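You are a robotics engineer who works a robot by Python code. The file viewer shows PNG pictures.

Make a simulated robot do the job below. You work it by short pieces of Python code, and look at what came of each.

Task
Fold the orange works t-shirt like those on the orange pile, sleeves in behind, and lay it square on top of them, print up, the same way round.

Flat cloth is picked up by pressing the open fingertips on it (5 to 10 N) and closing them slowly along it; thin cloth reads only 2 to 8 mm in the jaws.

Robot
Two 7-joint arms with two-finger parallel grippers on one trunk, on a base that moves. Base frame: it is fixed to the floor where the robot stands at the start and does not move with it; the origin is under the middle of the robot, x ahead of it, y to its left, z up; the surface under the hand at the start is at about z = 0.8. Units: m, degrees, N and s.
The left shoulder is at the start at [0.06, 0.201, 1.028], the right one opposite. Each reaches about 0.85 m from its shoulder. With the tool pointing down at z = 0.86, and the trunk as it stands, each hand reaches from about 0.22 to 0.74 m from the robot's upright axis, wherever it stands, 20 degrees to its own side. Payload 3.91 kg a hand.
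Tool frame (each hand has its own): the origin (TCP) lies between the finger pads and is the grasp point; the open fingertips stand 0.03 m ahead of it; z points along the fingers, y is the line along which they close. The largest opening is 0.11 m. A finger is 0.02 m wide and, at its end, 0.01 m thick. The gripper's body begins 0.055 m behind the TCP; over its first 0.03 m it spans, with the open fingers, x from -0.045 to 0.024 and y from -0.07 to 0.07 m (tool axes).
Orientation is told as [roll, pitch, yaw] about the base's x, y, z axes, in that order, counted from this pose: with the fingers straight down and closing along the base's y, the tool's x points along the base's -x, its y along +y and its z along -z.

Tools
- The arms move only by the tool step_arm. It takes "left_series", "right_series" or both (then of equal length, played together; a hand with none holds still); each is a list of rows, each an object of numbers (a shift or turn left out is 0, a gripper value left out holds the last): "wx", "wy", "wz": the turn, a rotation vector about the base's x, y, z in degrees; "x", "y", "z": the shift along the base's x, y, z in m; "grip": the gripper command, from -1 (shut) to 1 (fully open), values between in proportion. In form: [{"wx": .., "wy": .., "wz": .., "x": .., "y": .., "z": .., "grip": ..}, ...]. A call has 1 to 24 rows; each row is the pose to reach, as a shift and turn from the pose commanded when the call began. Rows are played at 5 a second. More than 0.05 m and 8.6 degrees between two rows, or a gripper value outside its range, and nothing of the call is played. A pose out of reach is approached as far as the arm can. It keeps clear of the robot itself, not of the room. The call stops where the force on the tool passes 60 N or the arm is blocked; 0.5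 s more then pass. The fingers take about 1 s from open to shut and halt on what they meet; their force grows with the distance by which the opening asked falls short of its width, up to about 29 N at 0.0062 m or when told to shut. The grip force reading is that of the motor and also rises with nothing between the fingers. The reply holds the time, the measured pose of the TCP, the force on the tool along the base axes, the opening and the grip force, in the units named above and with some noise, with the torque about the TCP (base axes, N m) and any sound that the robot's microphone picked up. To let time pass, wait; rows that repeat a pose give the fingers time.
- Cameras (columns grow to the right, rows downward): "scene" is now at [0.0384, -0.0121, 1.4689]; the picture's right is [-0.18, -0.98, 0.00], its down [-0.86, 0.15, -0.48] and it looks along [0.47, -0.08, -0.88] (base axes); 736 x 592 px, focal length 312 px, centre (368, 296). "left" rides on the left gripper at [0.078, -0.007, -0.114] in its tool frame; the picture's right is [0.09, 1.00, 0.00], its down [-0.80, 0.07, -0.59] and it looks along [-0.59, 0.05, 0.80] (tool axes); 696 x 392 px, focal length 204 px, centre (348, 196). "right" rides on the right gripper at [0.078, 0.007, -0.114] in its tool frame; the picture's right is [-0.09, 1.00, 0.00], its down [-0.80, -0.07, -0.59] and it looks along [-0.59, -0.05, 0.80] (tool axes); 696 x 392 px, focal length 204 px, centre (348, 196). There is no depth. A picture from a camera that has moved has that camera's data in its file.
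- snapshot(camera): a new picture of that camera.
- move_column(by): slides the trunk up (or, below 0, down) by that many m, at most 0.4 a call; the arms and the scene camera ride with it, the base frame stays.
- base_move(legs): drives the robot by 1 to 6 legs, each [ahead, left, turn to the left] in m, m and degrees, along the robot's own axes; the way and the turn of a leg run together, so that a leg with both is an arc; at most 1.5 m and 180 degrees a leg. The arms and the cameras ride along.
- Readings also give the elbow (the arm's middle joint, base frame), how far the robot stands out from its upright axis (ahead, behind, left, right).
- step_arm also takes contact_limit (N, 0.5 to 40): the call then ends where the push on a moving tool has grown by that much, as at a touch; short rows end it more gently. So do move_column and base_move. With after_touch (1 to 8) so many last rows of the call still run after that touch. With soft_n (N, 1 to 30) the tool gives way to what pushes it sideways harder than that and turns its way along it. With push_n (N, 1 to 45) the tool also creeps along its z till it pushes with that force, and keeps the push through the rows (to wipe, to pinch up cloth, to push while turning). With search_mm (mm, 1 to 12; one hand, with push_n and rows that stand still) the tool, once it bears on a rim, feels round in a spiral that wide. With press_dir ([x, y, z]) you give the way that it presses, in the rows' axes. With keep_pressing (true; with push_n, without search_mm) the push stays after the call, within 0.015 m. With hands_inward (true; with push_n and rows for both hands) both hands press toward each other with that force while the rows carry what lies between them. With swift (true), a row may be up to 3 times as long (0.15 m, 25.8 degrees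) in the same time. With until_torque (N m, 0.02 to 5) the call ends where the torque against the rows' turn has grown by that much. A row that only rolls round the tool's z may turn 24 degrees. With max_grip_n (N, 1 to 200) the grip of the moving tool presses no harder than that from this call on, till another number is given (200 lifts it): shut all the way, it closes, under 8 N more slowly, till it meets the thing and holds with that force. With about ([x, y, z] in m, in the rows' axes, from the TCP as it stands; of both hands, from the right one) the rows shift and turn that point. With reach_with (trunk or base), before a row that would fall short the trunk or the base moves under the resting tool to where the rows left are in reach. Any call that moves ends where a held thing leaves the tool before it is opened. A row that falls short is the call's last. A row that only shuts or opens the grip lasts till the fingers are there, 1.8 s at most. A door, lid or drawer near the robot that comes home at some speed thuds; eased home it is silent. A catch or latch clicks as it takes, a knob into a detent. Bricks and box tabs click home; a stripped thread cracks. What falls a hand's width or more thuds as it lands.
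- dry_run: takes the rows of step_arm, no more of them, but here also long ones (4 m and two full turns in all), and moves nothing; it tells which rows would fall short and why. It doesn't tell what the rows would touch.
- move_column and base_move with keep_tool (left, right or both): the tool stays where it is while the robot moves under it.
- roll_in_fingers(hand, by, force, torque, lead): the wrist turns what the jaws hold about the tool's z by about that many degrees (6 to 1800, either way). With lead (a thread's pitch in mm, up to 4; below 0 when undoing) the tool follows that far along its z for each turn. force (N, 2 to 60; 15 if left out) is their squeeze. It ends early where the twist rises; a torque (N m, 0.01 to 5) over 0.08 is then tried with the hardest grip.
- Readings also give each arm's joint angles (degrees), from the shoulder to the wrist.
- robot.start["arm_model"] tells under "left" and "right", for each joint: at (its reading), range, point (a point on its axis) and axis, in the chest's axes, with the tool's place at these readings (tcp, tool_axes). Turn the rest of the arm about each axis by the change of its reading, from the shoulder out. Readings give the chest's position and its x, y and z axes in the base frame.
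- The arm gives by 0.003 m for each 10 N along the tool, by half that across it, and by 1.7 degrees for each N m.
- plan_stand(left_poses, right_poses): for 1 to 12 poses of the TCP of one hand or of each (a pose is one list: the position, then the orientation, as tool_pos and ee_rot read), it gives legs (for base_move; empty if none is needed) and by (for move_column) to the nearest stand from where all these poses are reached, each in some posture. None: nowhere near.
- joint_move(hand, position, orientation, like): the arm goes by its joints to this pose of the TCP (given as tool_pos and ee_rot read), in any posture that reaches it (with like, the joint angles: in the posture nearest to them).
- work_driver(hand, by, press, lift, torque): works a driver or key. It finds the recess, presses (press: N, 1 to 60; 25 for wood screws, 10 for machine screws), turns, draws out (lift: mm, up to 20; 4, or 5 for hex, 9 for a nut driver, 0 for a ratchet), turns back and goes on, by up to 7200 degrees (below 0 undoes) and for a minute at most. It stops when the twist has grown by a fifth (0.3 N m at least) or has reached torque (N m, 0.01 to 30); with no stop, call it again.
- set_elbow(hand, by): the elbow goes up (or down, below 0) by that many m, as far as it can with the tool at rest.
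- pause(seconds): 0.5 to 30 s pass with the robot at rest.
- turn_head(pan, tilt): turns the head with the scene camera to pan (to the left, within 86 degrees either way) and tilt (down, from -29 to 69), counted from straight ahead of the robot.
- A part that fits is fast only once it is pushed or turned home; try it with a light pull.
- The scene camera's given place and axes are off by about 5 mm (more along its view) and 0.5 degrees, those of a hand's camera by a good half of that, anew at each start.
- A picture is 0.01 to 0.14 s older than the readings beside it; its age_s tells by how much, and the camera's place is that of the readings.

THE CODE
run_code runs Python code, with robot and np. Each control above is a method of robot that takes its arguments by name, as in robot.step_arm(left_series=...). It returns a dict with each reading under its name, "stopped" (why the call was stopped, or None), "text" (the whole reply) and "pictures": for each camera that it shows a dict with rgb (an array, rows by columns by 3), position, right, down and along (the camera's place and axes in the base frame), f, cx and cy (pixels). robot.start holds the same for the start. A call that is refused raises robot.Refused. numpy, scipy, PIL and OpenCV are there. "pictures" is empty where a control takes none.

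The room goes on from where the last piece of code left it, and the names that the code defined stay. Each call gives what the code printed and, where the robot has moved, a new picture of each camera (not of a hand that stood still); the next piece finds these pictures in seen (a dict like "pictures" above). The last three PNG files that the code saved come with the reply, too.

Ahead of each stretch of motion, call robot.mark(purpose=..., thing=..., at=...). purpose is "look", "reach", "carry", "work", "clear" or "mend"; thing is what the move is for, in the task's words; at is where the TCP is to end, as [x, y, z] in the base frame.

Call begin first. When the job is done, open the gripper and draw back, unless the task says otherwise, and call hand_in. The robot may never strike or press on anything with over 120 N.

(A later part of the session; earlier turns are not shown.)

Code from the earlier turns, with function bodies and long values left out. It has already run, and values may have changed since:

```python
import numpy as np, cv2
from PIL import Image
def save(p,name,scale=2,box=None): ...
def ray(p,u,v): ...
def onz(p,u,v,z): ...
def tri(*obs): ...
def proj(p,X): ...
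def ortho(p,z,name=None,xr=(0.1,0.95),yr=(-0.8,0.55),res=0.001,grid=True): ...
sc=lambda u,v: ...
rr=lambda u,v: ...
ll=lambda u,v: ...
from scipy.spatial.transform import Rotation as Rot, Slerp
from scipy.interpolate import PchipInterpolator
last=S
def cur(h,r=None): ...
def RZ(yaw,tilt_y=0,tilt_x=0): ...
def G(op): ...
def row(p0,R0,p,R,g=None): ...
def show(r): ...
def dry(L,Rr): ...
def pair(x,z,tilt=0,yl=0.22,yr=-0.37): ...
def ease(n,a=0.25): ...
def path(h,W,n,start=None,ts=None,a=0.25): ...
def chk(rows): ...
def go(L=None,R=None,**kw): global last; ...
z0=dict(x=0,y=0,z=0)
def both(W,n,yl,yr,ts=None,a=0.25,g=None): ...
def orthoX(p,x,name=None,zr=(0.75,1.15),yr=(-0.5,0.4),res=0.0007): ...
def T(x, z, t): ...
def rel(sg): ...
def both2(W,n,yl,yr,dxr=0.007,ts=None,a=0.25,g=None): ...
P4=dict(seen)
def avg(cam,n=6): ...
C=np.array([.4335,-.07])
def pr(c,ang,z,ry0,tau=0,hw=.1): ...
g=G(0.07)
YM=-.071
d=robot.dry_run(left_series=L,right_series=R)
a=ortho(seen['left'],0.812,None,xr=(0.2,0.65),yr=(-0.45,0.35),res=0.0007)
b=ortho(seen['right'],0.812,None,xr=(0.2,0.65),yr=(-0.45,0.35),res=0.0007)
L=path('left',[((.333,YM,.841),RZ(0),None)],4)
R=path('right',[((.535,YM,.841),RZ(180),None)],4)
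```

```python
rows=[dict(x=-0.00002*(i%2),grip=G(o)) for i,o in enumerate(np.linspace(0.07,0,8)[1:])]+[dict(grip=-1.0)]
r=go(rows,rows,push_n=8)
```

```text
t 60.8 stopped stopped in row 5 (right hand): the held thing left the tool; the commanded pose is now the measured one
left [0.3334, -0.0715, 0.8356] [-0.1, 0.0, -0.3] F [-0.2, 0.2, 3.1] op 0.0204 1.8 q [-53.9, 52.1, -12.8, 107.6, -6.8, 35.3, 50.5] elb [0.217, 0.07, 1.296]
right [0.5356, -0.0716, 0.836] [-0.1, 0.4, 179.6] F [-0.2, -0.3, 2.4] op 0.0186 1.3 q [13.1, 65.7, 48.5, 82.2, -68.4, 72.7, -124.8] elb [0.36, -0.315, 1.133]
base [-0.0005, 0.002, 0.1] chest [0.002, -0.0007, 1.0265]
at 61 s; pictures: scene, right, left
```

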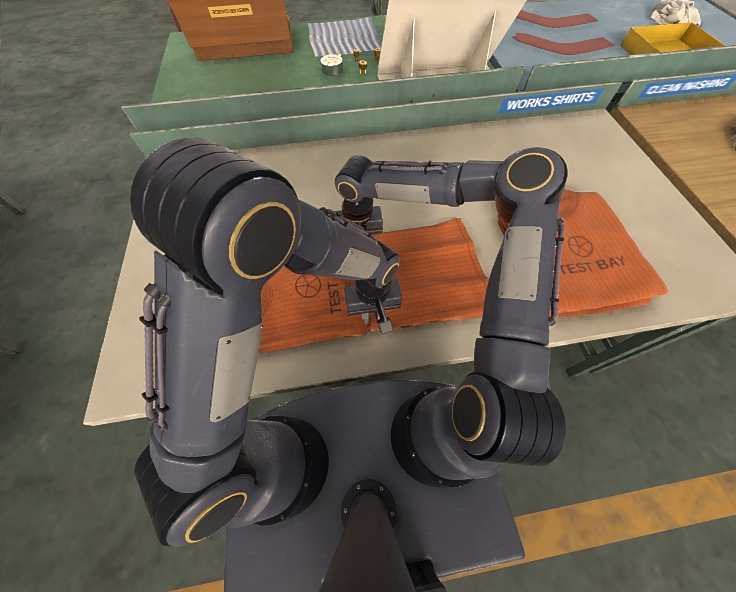

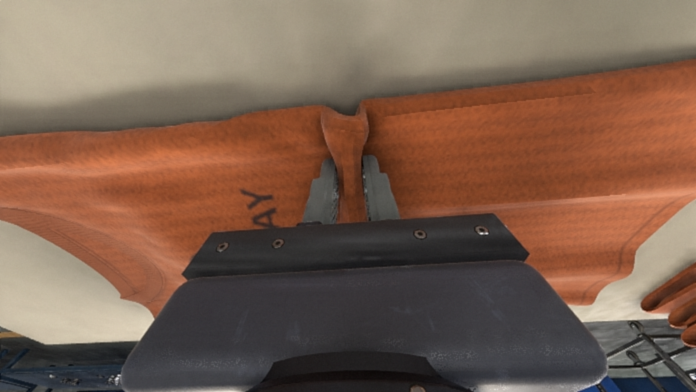

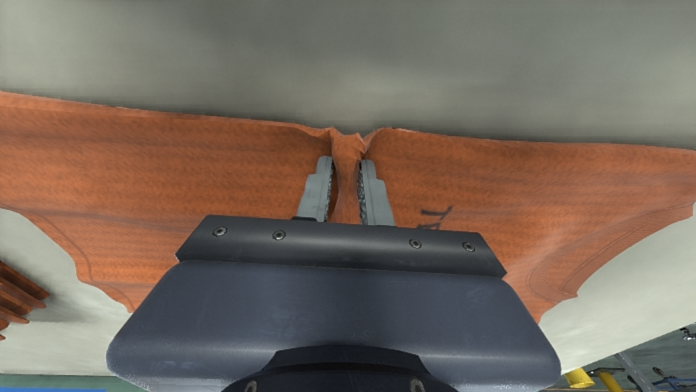

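```python
a=Image.fromarray(seen['left']['rgb']).crop((270,70,430,230)).resize((800,800),Image.LANCZOS)
b=Image.fromarray(seen['right']['rgb']).crop((270,70,430,230)).resize((800,800),Image.LANCZOS)
Image.fromarray(np.hstack([np.array(a),np.array(b)])).save('z.png')
rows=[z0,z0,dict(grip=G(0.012)),dict(grip=-1.0),dict(grip=-1.0)]
r=go(rows,rows,push_n=7)
```

```text
t 63.0 stopped None
left [0.3333, -0.0711, 0.8351] [-0.1, 0.0, -0.2] F [-0.4, -0.4, 7.1] op 0.0084 28.6 q [-53.9, 52.2, -12.9, 107.6, -6.9, 35.1, 50.5] elb [0.217, 0.069, 1.295]
right [0.5354, -0.0712, 0.8355] [-0.1, 0.5, 179.6] F [-0.8, -0.3, 6.8] op 0.0075 17.4 q [13.1, 65.8, 48.4, 82.2, -68.5, 72.5, -124.6] elb [0.36, -0.314, 1.133]
base [-0.0005, 0.002, 0.1] chest [0.0015, -0.0007, 1.0268]
at 63 s; pictures: scene, right, left, z.png
```

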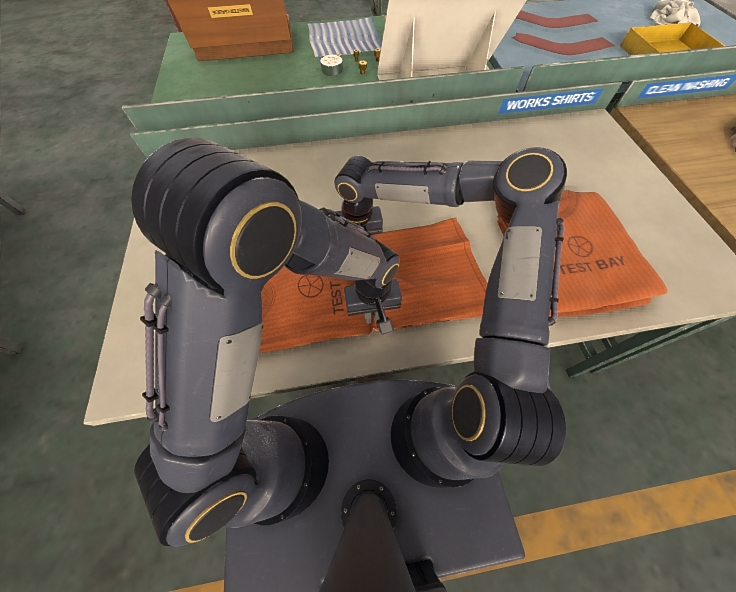

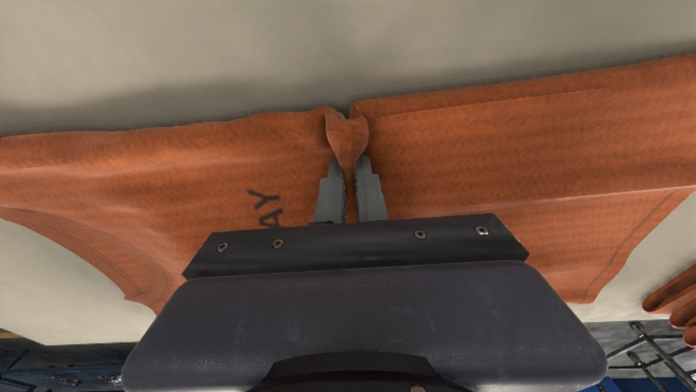

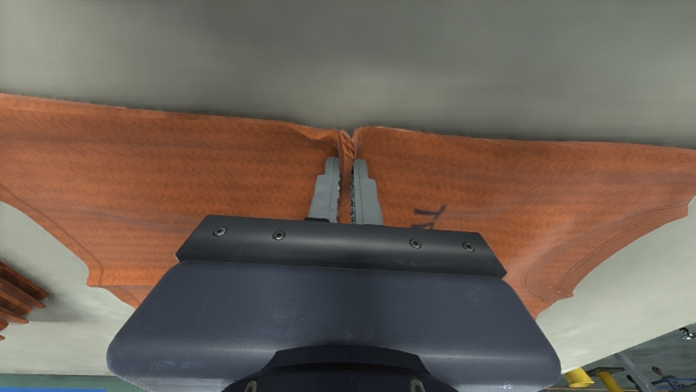

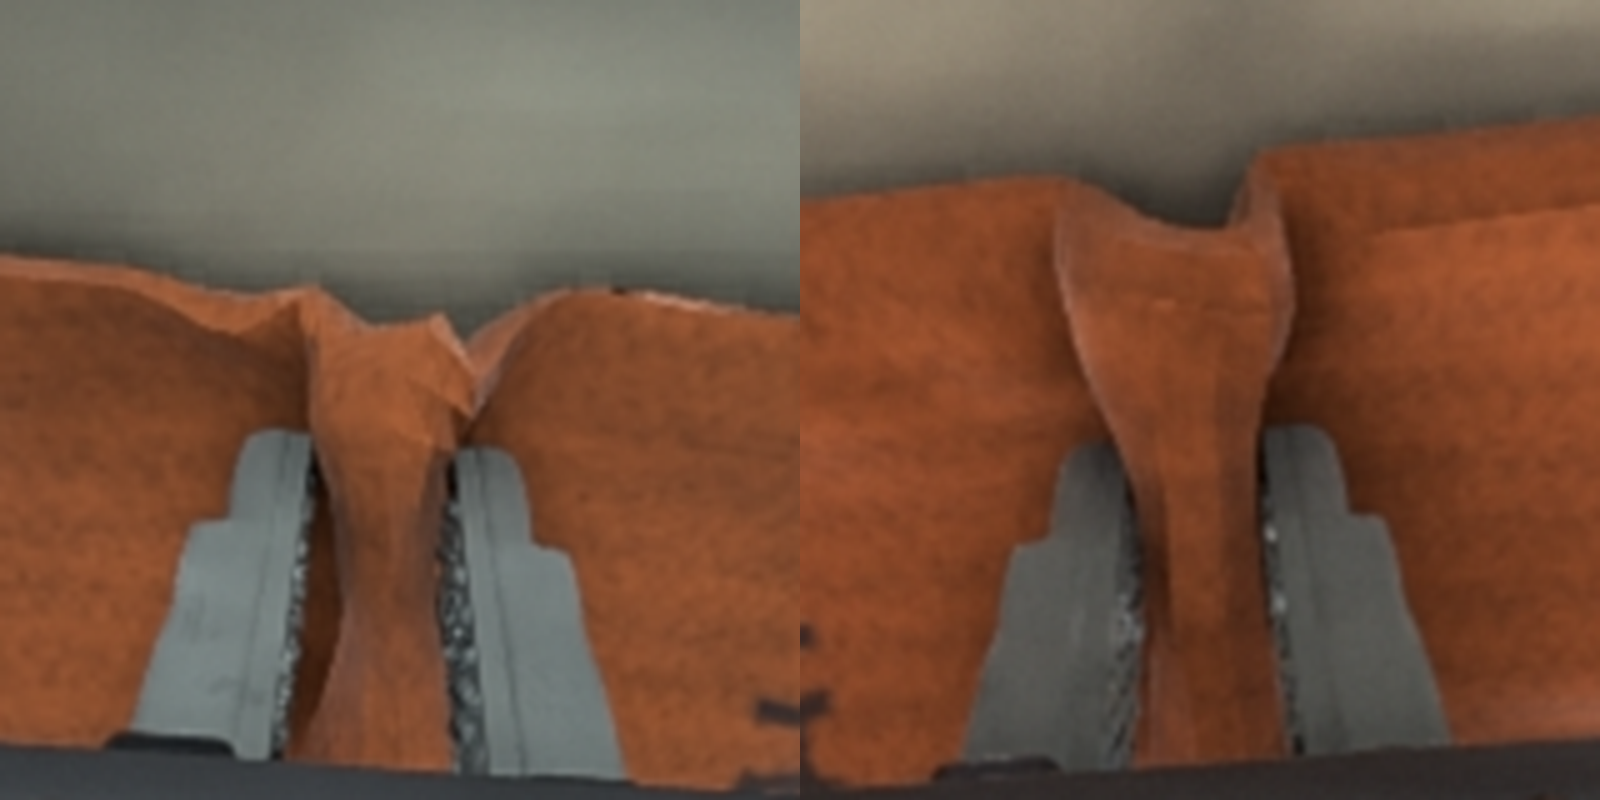

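```python
HW=.102
def pairpath(K,n,a=0.25,ts=None):
    """K: rows of (cx,cy,ang,z,tau), the first being the present state (robot-relative offsets added by caller)"""
    K=np.array(K,float)
    if ts is None:
        d=np.linalg.norm(np.diff(K*[1,1,.0035,1,.002],axis=0),axis=1);ts=np.r_[0,np.cumsum(d)]/d.sum()
    ts=np.array(ts,float);ts[-1]=1
    f=PchipInterpolator(ts,K)
    (pl,Rl),(pq,Rq)=cur('left'),cur('right')
    L=[];R=[]
    for s in np.clip(ease(n,a),0,1):
        k=f(s);l,q=pr(k[:2],k[2],k[3],180,k[4],HW)
        L.append(row(pl,Rl,*l));R.append(row(pq,Rq,*q))
    print(chk(L),chk(R));return L,R
K=[(.4343,-.071,0,.836,0),(.4343,-.071,0,1.0,0),(.4343,-.07,-3,1.10,3),(.436,-.068,-12,1.17,8),(.442,-.064,-22,1.205,12)]
L,R=pairpath(K,22)
d=robot.dry_run(left_series=L,right_series=R);print(d['text'])
if 'every row' in d['text']:
    robot.mark(purpose='carry',thing='orange works t-shirt, folded in half, to the orange pile',at=[.27,-.515,.90])
    r=go(L,R)
```

```text
(np.float64(0.0228), np.float64(3.6)) (np.float64(0.0228), np.float64(3.6))
every row is in reach
t 70.8 stopped None
left [0.3482, -0.0255, 1.2033] [11.8, 0.2, -21.9] F [0.3, 0.0, -1.0] op 0.0081 28.9 q [-60.6, 27.7, -9.9, 69.2, -18.5, 104.8, 26.9] elb [0.137, 0.176, 1.355]
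right [0.5375, -0.1022, 1.2018] [-12.0, 0.2, 157.8] F [-1.0, -0.2, -0.9] op 0.0072 17.0 q [1.2, 41.7, 59.1, 47.0, -46.7, 106.7, -122.2] elb [0.285, -0.2919, 1.262]
base [-0.0005, 0.002, 0.1] chest [0.0019, -0.0005, 1.027]
at 71 s; pictures: scene, right, left
```

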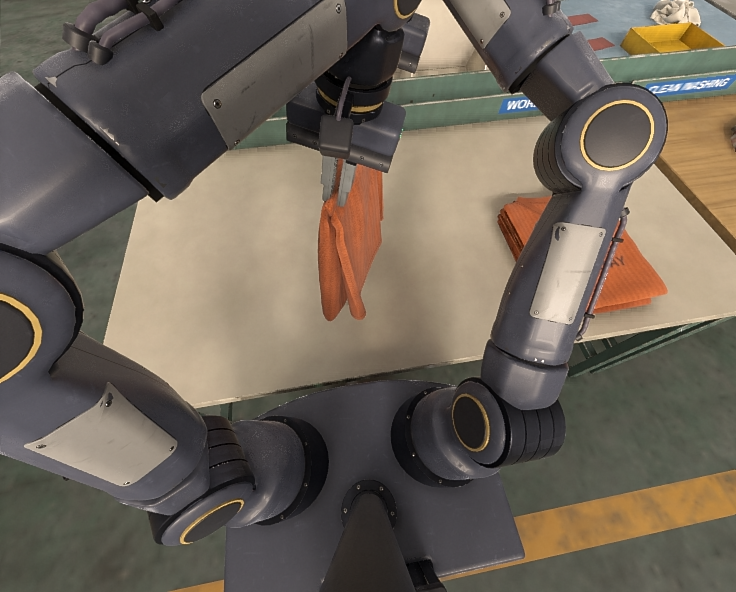

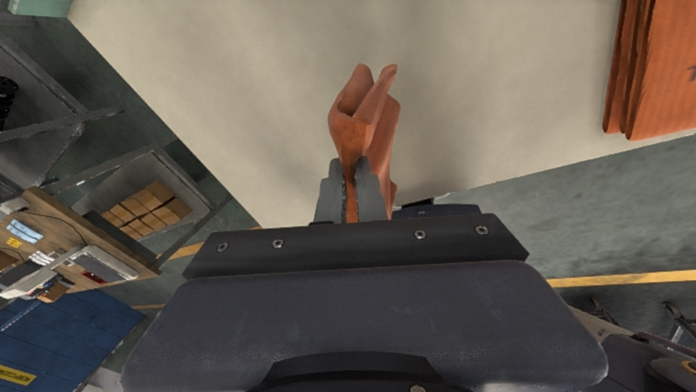

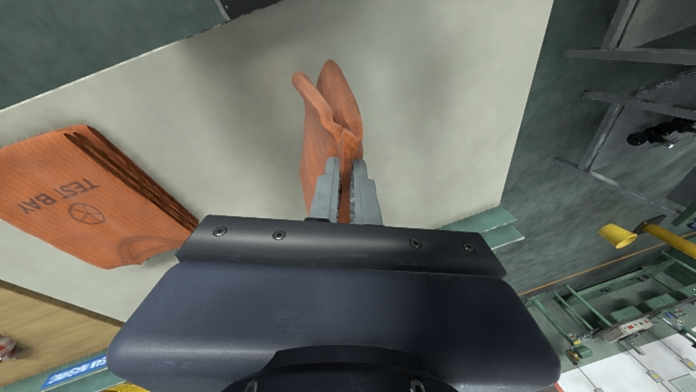

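```python
P6=dict(seen)
ortho(seen['scene'],0.0,'o1.png',xr=(-0.5,0.7),yr=(-1.8,0.8),res=0.002)
save(seen['scene'],'s.png',5,(500,290,736,420))
save(P4['right'],'r.png',5,(400,60,640,240))
print(onz(seen['scene'],570,374,0),onz(seen['scene'],228,425,0))
print(last['stands out'])
```

```text
[ 2.44352137e-01 -1.01664745e+00 -2.22044605e-16] [0.29977435 0.56304481 0.        ]
[0.62, 0.29, 0.3, 0.37]
at 71 s; pictures: o1.png, s.png, r.png
```

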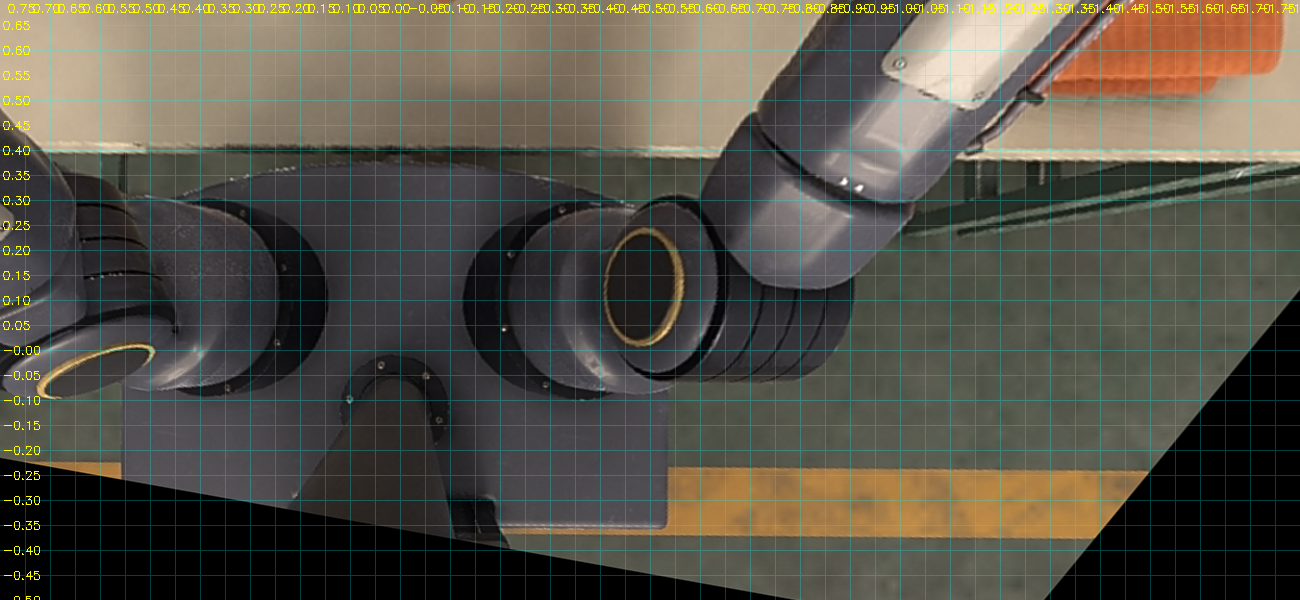

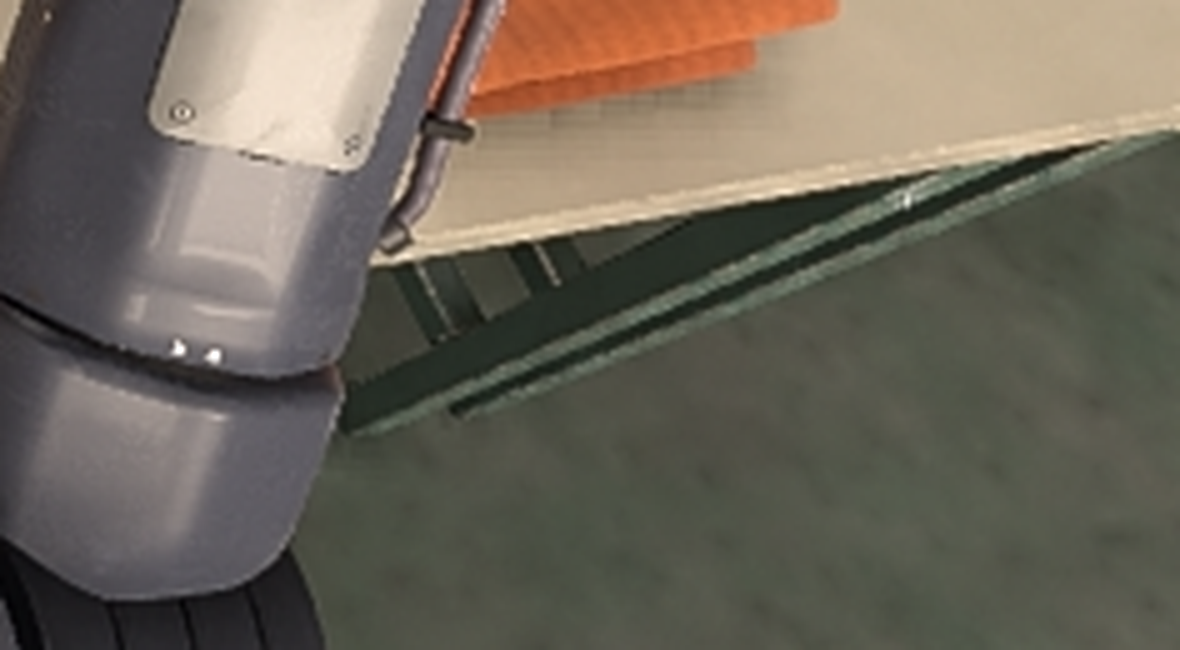

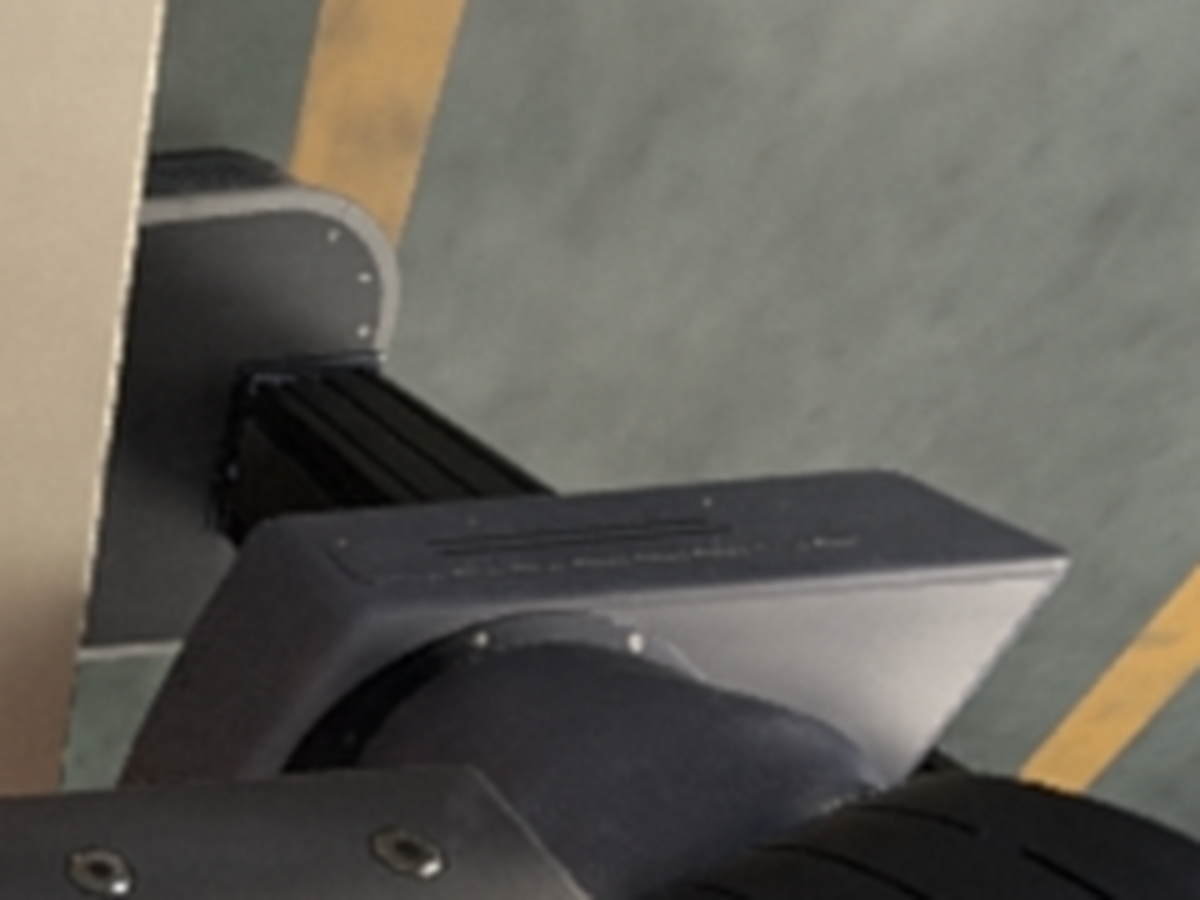

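```python
K=[(.4425,-.064,-22,1.203,12),(.475,-.055,-45,1.228,18),(.55,-.044,-72,1.238,23),(.635,-.038,-90,1.238,25)]
L,R=pairpath(K,18)
d=robot.dry_run(left_series=L,right_series=R);print(d['text'])
# the lay, in robot-relative places
seq=[pr(k[:2],k[2],k[3],180,k[4],HW) for k in K[1:]]+[pr((x,-.038),-90,z,180,t,HW) for x,z,t in[(.62,1.17,25),(.55,1.14,25),(.45,1.05,25),(.33,.935,25),(.287,.903,25),(.275,.96,17)]]
dry([s[0] for s in seq],[s[1] for s in seq])
if 'every row' in d['text']:
    r=go(L,R)
```

```text
(np.float64(0.0248), np.float64(5.74)) (np.float64(0.0111), np.float64(5.74))
every row is in reach
every row is in reach
t 76.0 stopped None
left [0.6352, 0.0637, 1.2368] [25.1, -0.3, -90.0] F [-0.4, -0.3, -1.1] op 0.0078 27.7 q [-28.7, 50.1, -0.4, 19.3, -27.9, 94.8, -72.3] elb [0.288, 0.159, 1.273]
right [0.6347, -0.1392, 1.238] [-24.9, 0.0, 90.4] F [-0.2, 1.1, -0.5] op 0.0072 16.4 q [-11.0, 45.4, 42.3, 28.0, -60.1, 97.3, -71.4] elb [0.296, -0.239, 1.266]
base [-0.0005, 0.002, 0.1] chest [0.0028, -0.0003, 1.0268]
at 76 s; pictures: scene, right, left
```

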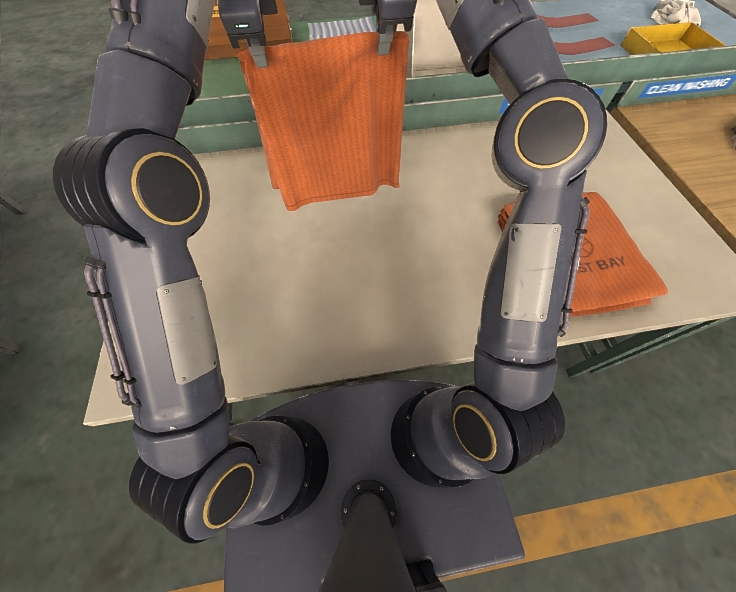

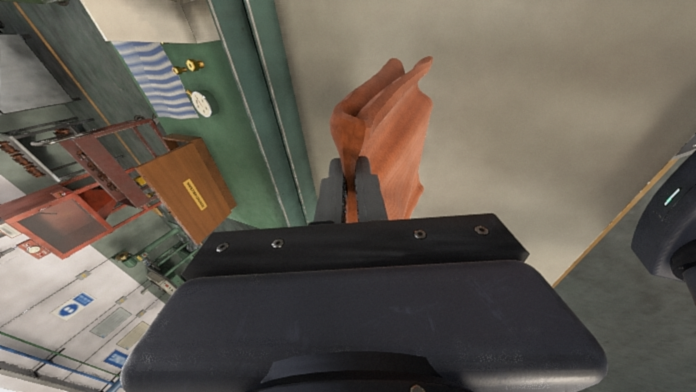

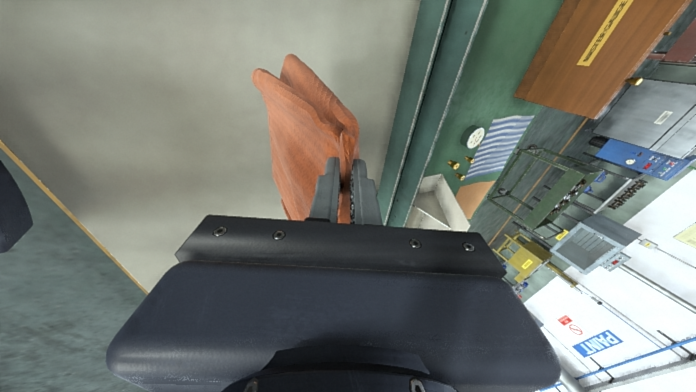

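```python
P7=dict(seen)
save(seen['scene'],'s.png',5,(210,10,440,230))
a=Image.fromarray(seen['left']['rgb']).crop((230,40,410,230)).resize((900,950),Image.LANCZOS)
b=Image.fromarray(seen['right']['rgb']).crop((290,40,470,230)).resize((900,950),Image.LANCZOS)
Image.fromarray(np.hstack([np.array(a),np.array(b)])).save('z.png')
orthoX(seen['scene'],0.64,'v.png',zr=(0.8,1.3),yr=(-0.3,0.25),res=0.0006)
```

```text
at 76 s; pictures: s.png, z.png, v.png
```

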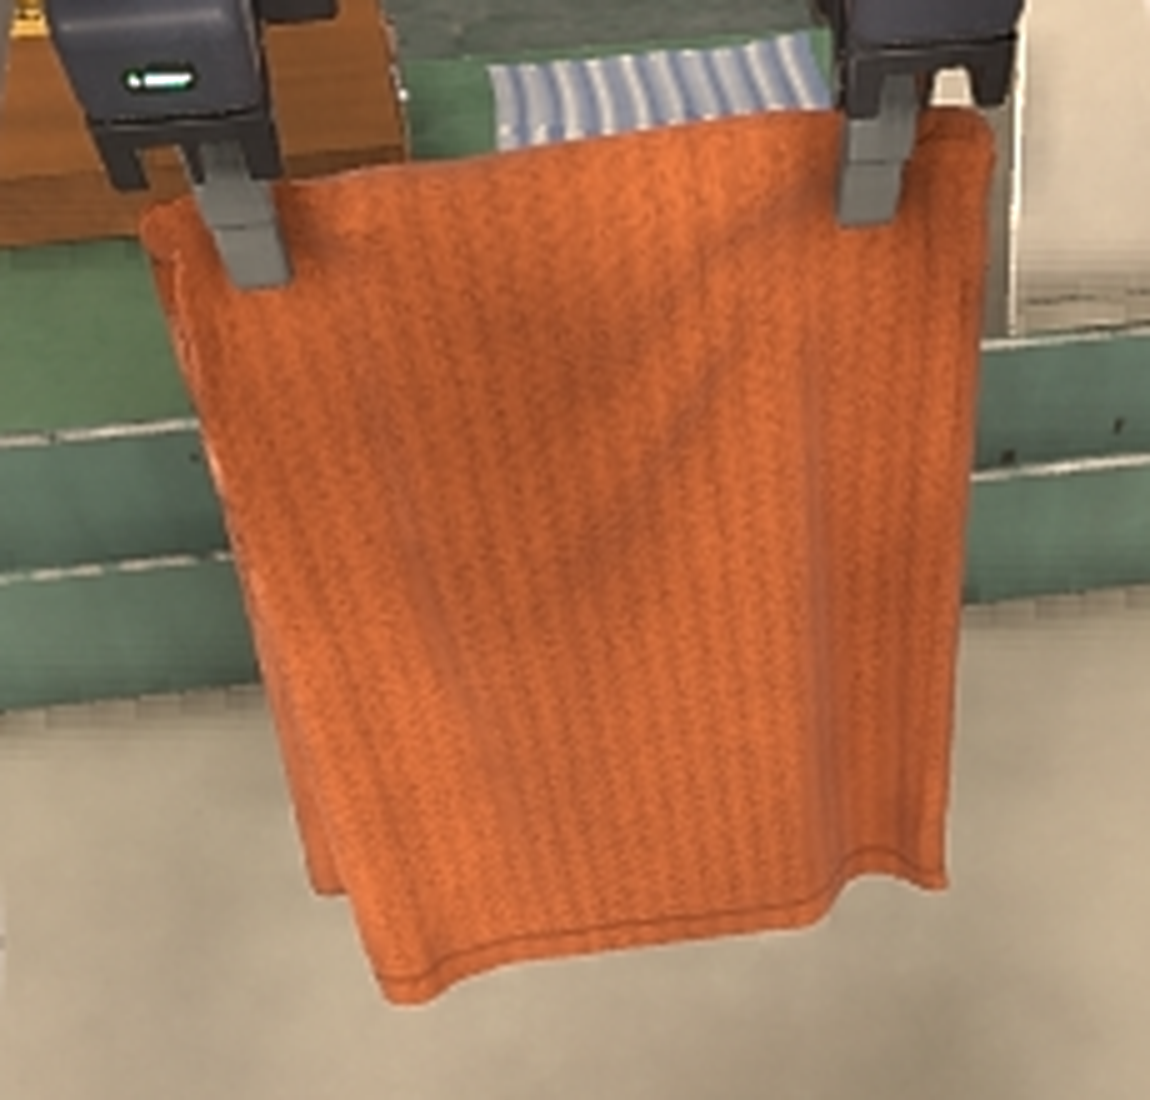

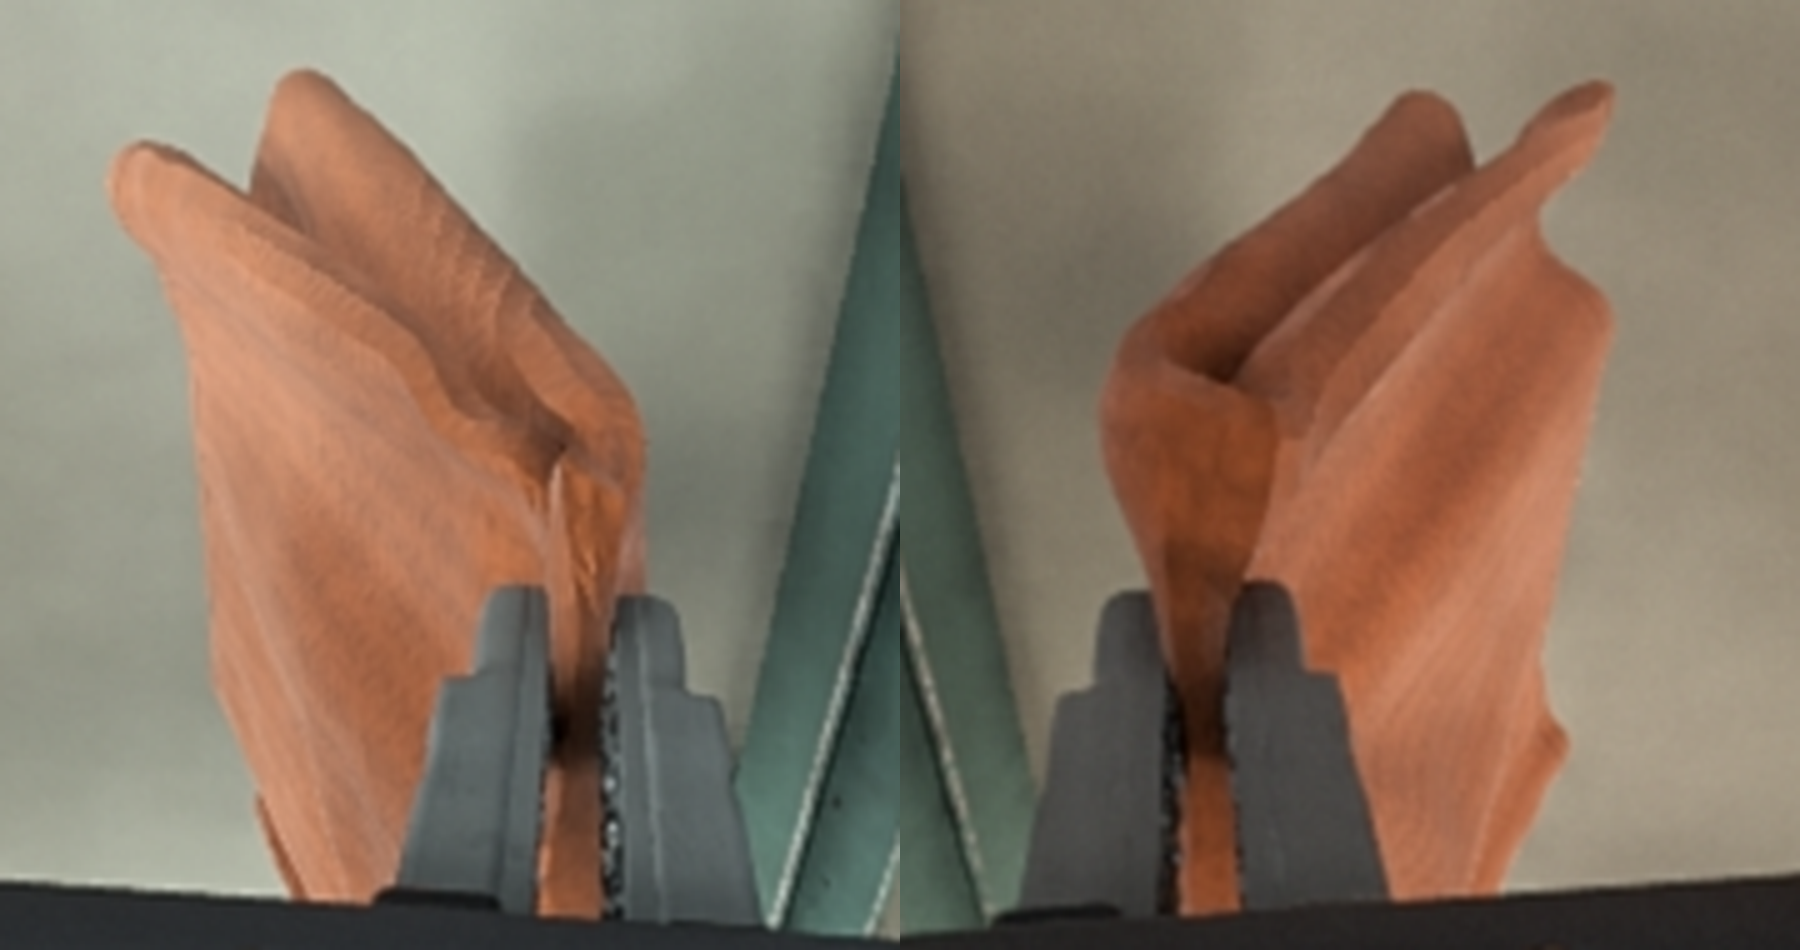

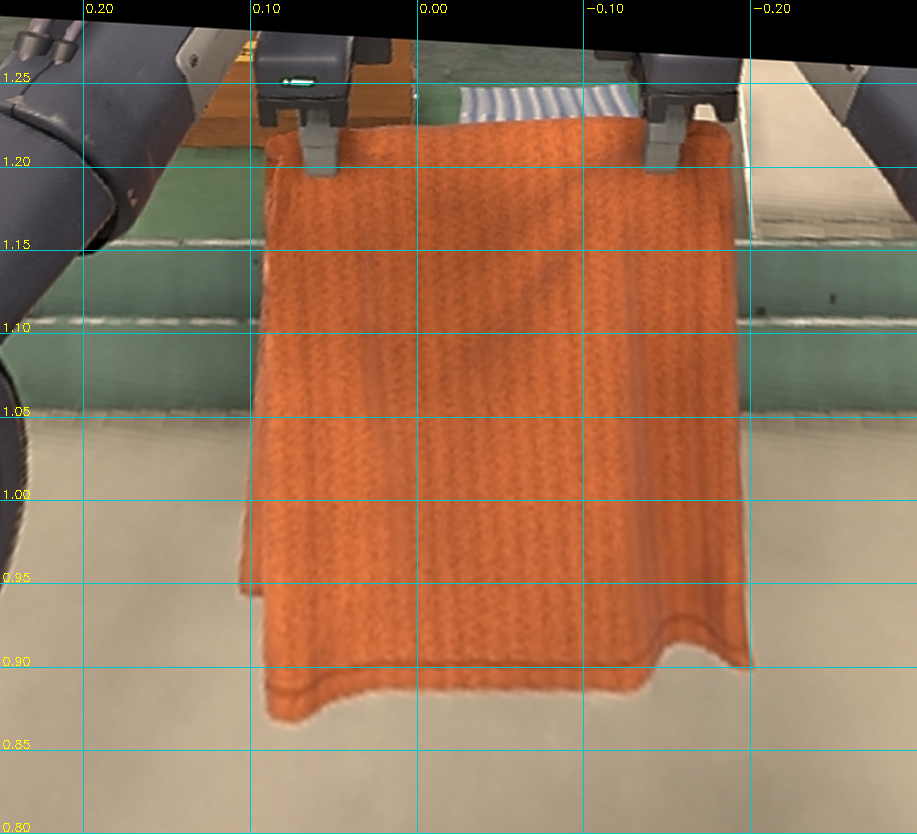

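```python
last=robot.base_move(legs=[[-0.02,-0.578,0]]);show(last);print(last['text'][-500:])
```

```text
t 82.5 stopped None
left [0.6137, -0.5161, 1.2371] [25.0, -0.1, -90.6] F [-0.2, -0.3, -0.9] op 0.0078 27.9 q [-28.7, 50.5, -0.5, 18.5, -28.0, 95.3, -72.7] elb [0.268, -0.42, 1.2719]
right [0.6121, -0.7197, 1.238] [-24.9, 0.0, 90.0] F [0.0, 1.5, -0.6] op 0.0072 15.8 q [-11.0, 45.5, 42.3, 27.9, -60.2, 97.3, -71.6] elb [0.273, -0.817, 1.265]
base [-0.0207, -0.5781, -0.3] chest [-0.0192, -0.5755, 1.0267]
ight_force: [0.0, 1.5, -0.6]
right_ft_torque: [-0.19, 0.01, -0.02]
right_opening: 0.0072
right_grasp_force: 15.8
right_joint angles: [-11.0, 45.5, 42.3, 27.9, -60.2, 97.3, -71.6]
right_elbow: [0.273, -0.817, 1.265]
trunk travel left (down, up): [-0.471, 0.119]
robot x, y, heading: [-0.0207, -0.5781, -0.3]
stands out: [0.66, 0.29, 0.3, 0.32]
chest position: [-0.0192, -0.5755, 1.0267]
chest axes: [[1.0, -0.0072, -0.0027], [0.0072, 1.0, 0.0004], [0.0027, -0.0005, 1.0]]
head pan, tilt: [-10.1, 61.4]
at 83 s; pictures: scene, right, left
```

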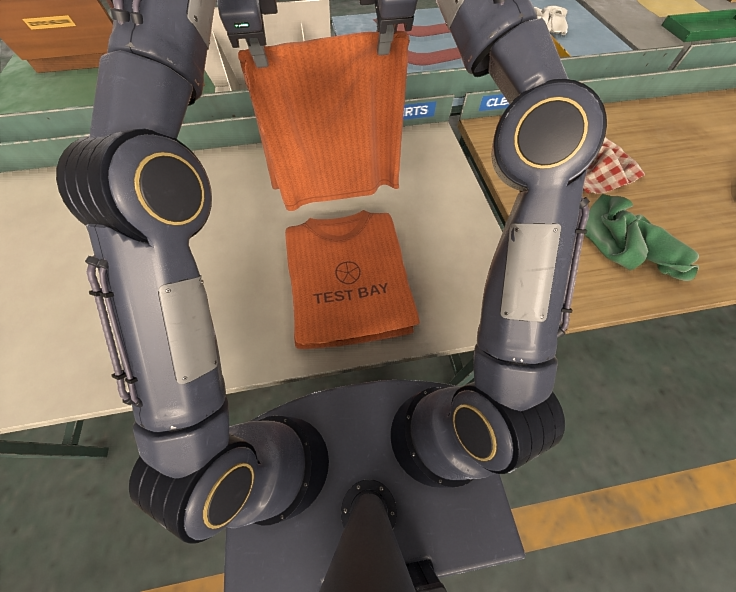

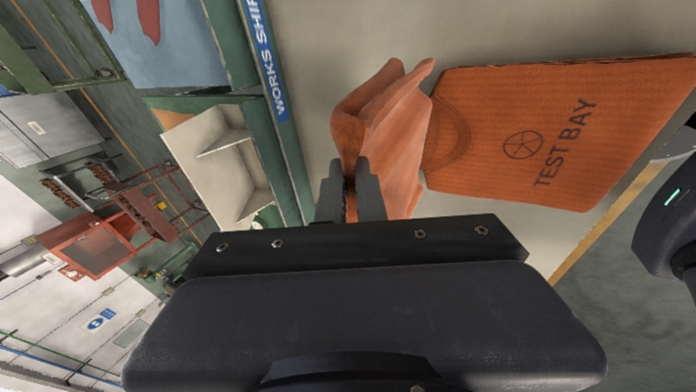

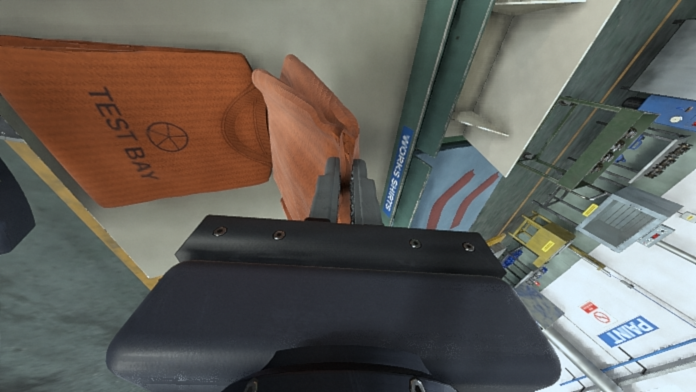

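```python
P8=dict(seen)
print('logo 3',tri((P8['scene'],347.7,272.3),(P8['left'],167,137),(P8['right'],522.5,144.5)))
print('logo LR',tri((P8['left'],167,137),(P8['right'],522.5,144.5)))
print('logo scene-scene',tri((P8['scene'],347.7,272.3),sc(1441,380)))
ims=[ortho(P8[k],0.85,None,xr=(0.18,0.68),yr=(-0.82,-0.42),res=0.00065) for k in('scene','left','right')]
Image.fromarray(np.hstack(ims)).save('o1.png')
lp=lambda u,v:(P8['left'],u,v);rp=lambda u,v:(P8['right'],u,v);sp=lambda u,v:(P8['scene'],u,v)
print('hem L',tri(sp(210+405/5,10+1003/5),lp(230+135/5,40+165/5)))
print('hem R',tri(sp(210+945/5,10+888/5),rp(434,58)))
print('shoulder L',tri(sp(210+317/5,10+893/5),lp(230+305/5,40+72/5)))
```

```text
logo 3 (array([ 0.4178, -0.6111,  0.8495]), array([0.003 , 0.0031, 0.0013]))
logo LR (array([ 0.4167, -0.6094,  0.8466]), array([0.0015, 0.0015]))
logo scene-scene (array([ 0.4165, -0.6139,  0.8494]), array([0.0019, 0.0019]))
hem L (array([ 0.5952, -0.497 ,  0.8899]), array([0.0053, 0.0053]))
hem R (array([ 0.5993, -0.7721,  0.9166]), array([0.0023, 0.0023]))
shoulder L (array([ 0.6518, -0.4638,  0.915 ]), array([0.0042, 0.0042]))
at 83 s; pictures: o1.png
```

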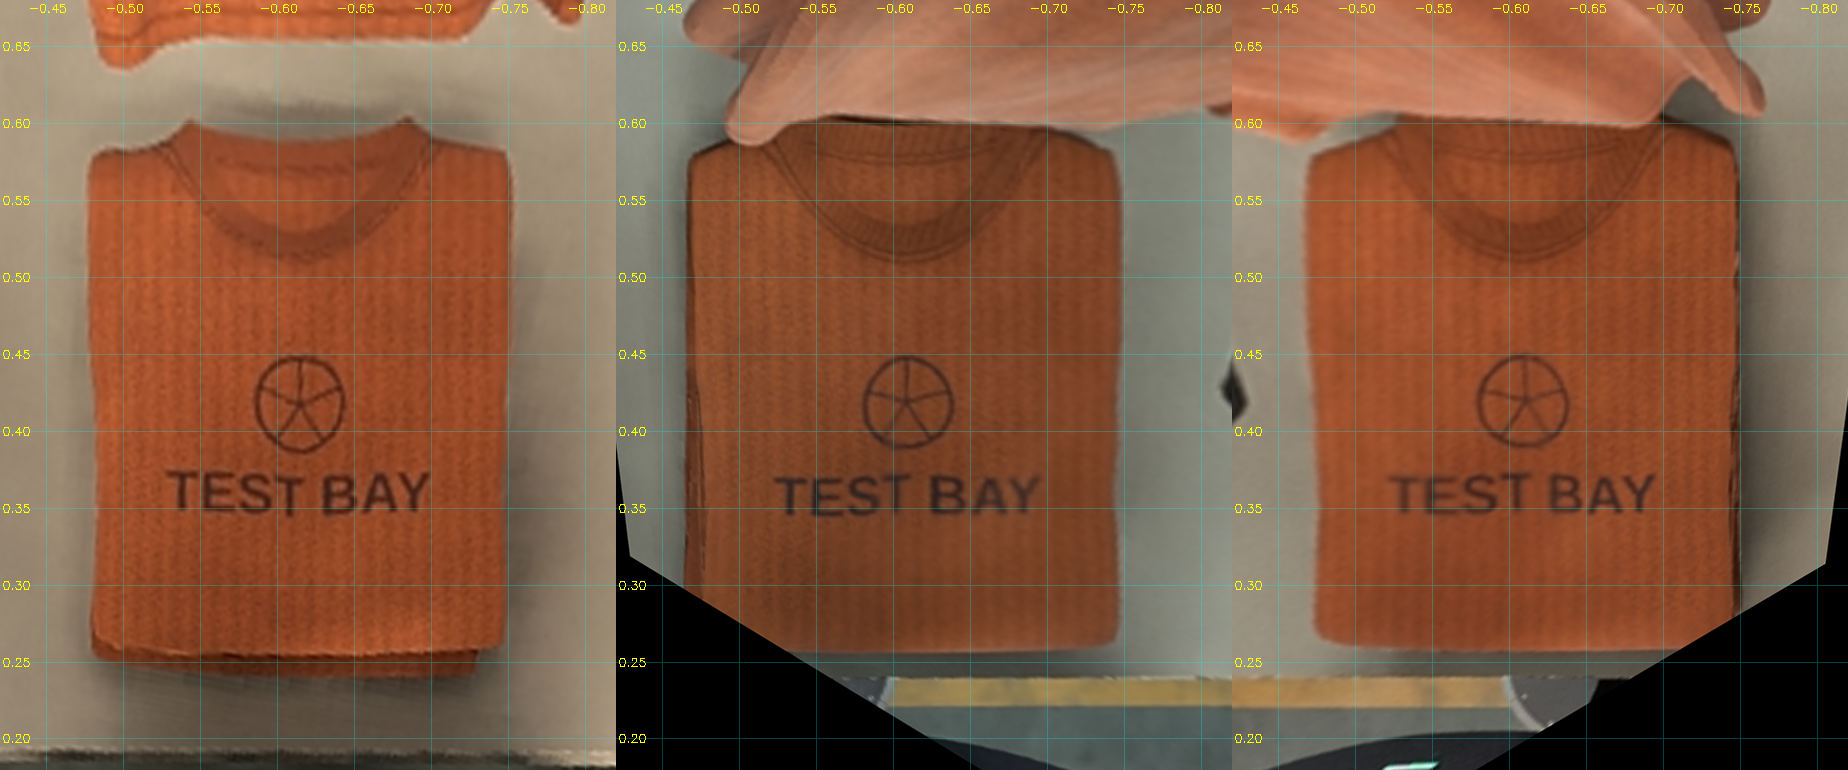

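```python
def KT(x,z,y=-.607,tau=25): return (x-0.03*np.sin(np.radians(tau)),y,-90,z+0.03*np.cos(np.radians(tau)),tau)
K=[(.6129,-.6179,-90.4,1.2376,25),KT(.624,1.165,-.609),KT(.58,1.135),KT(.53,1.107),KT(.43,1.016),KT(.33,.918),KT(.298,.888)]
L,R=pairpath(K,24,a=0.2)
d=robot.dry_run(left_series=L,right_series=R);print(d['text'])
if 'every row' in d['text']:
    r=go(L,R)
```

```text
(np.float64(0.0278), np.float64(0.29)) (np.float64(0.0278), np.float64(0.34))
every row is in reach
t 88.8 stopped None
left [0.2845, -0.5049, 0.9154] [25.0, -0.2, -89.7] F [0.3, 0.1, -0.4] op 0.0078 27.9 q [-48.7, 19.1, -6.4, 141.2, -67.6, 31.7, 11.4] elb [0.113, -0.343, 1.355]
right [0.2846, -0.7089, 0.915] [-25.0, -0.1, 90.0] F [0.5, 1.5, 0.0] op 0.0072 17.0 q [9.3, 13.4, 41.9, 146.4, -78.4, 38.6, 6.3] elb [0.113, -0.902, 1.331]
base [-0.0207, -0.5782, -0.3] chest [-0.0209, -0.5754, 1.0267]
at 89 s; pictures: scene, right, left
```

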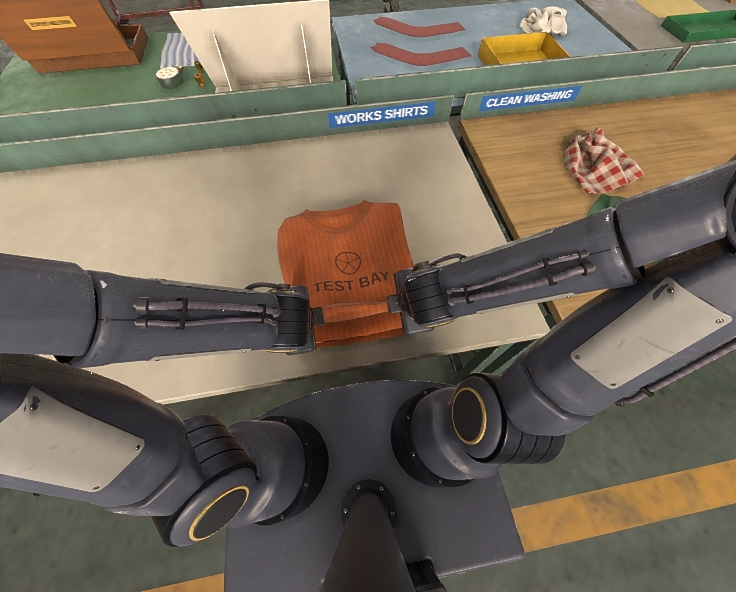

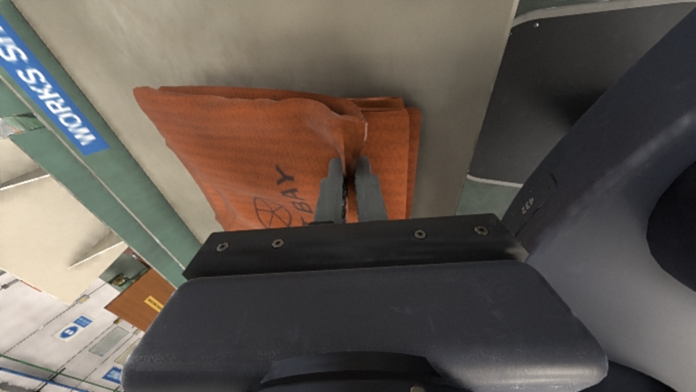

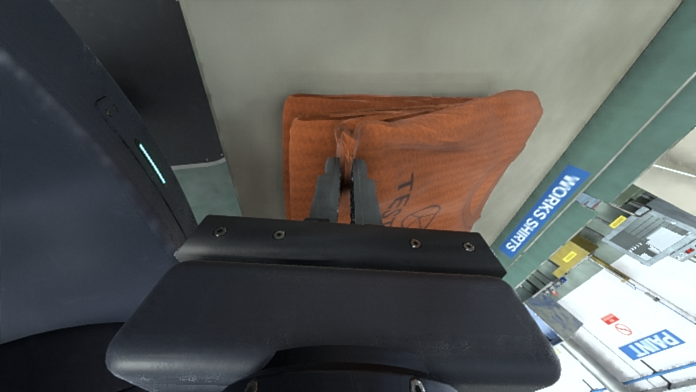

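```python
P9=dict(seen)
pile=np.array([(.257,-.474),(.257,-.744),(.58,-.747),(.59,-.70),(.607,-.68),(.593,-.608),(.606,-.535),(.59,-.52),(.578,-.47)])
def ov(p,z,dy=0,xr=(0.18,0.68),yr=(-0.82,-0.42),res=0.00065):
    im=ortho(p,z,None,xr=xr,yr=yr,res=res)
    pts=np.stack([(yr[1]-(pile[:,1]+dy))/res,(xr[1]-pile[:,0])/res],1).round().astype(np.int32)
    cv2.polylines(im,[pts],True,(255,255,255),1);return im
Image.fromarray(np.hstack([ov(P9['scene'],.868,-.006),ov(P9['left'],.865),ov(P9['right'],.865)])).save('o1.png')
a=Image.fromarray(seen['left']['rgb']).crop((270,70,560,240)).resize((1450,850),Image.LANCZOS);a.save('l.png')
b=Image.fromarray(seen['right']['rgb']).crop((120,70,440,240)).resize((1600,850),Image.LANCZOS);b.save('r.png')
```

```text
at 89 s; pictures: o1.png, l.png, r.png
```

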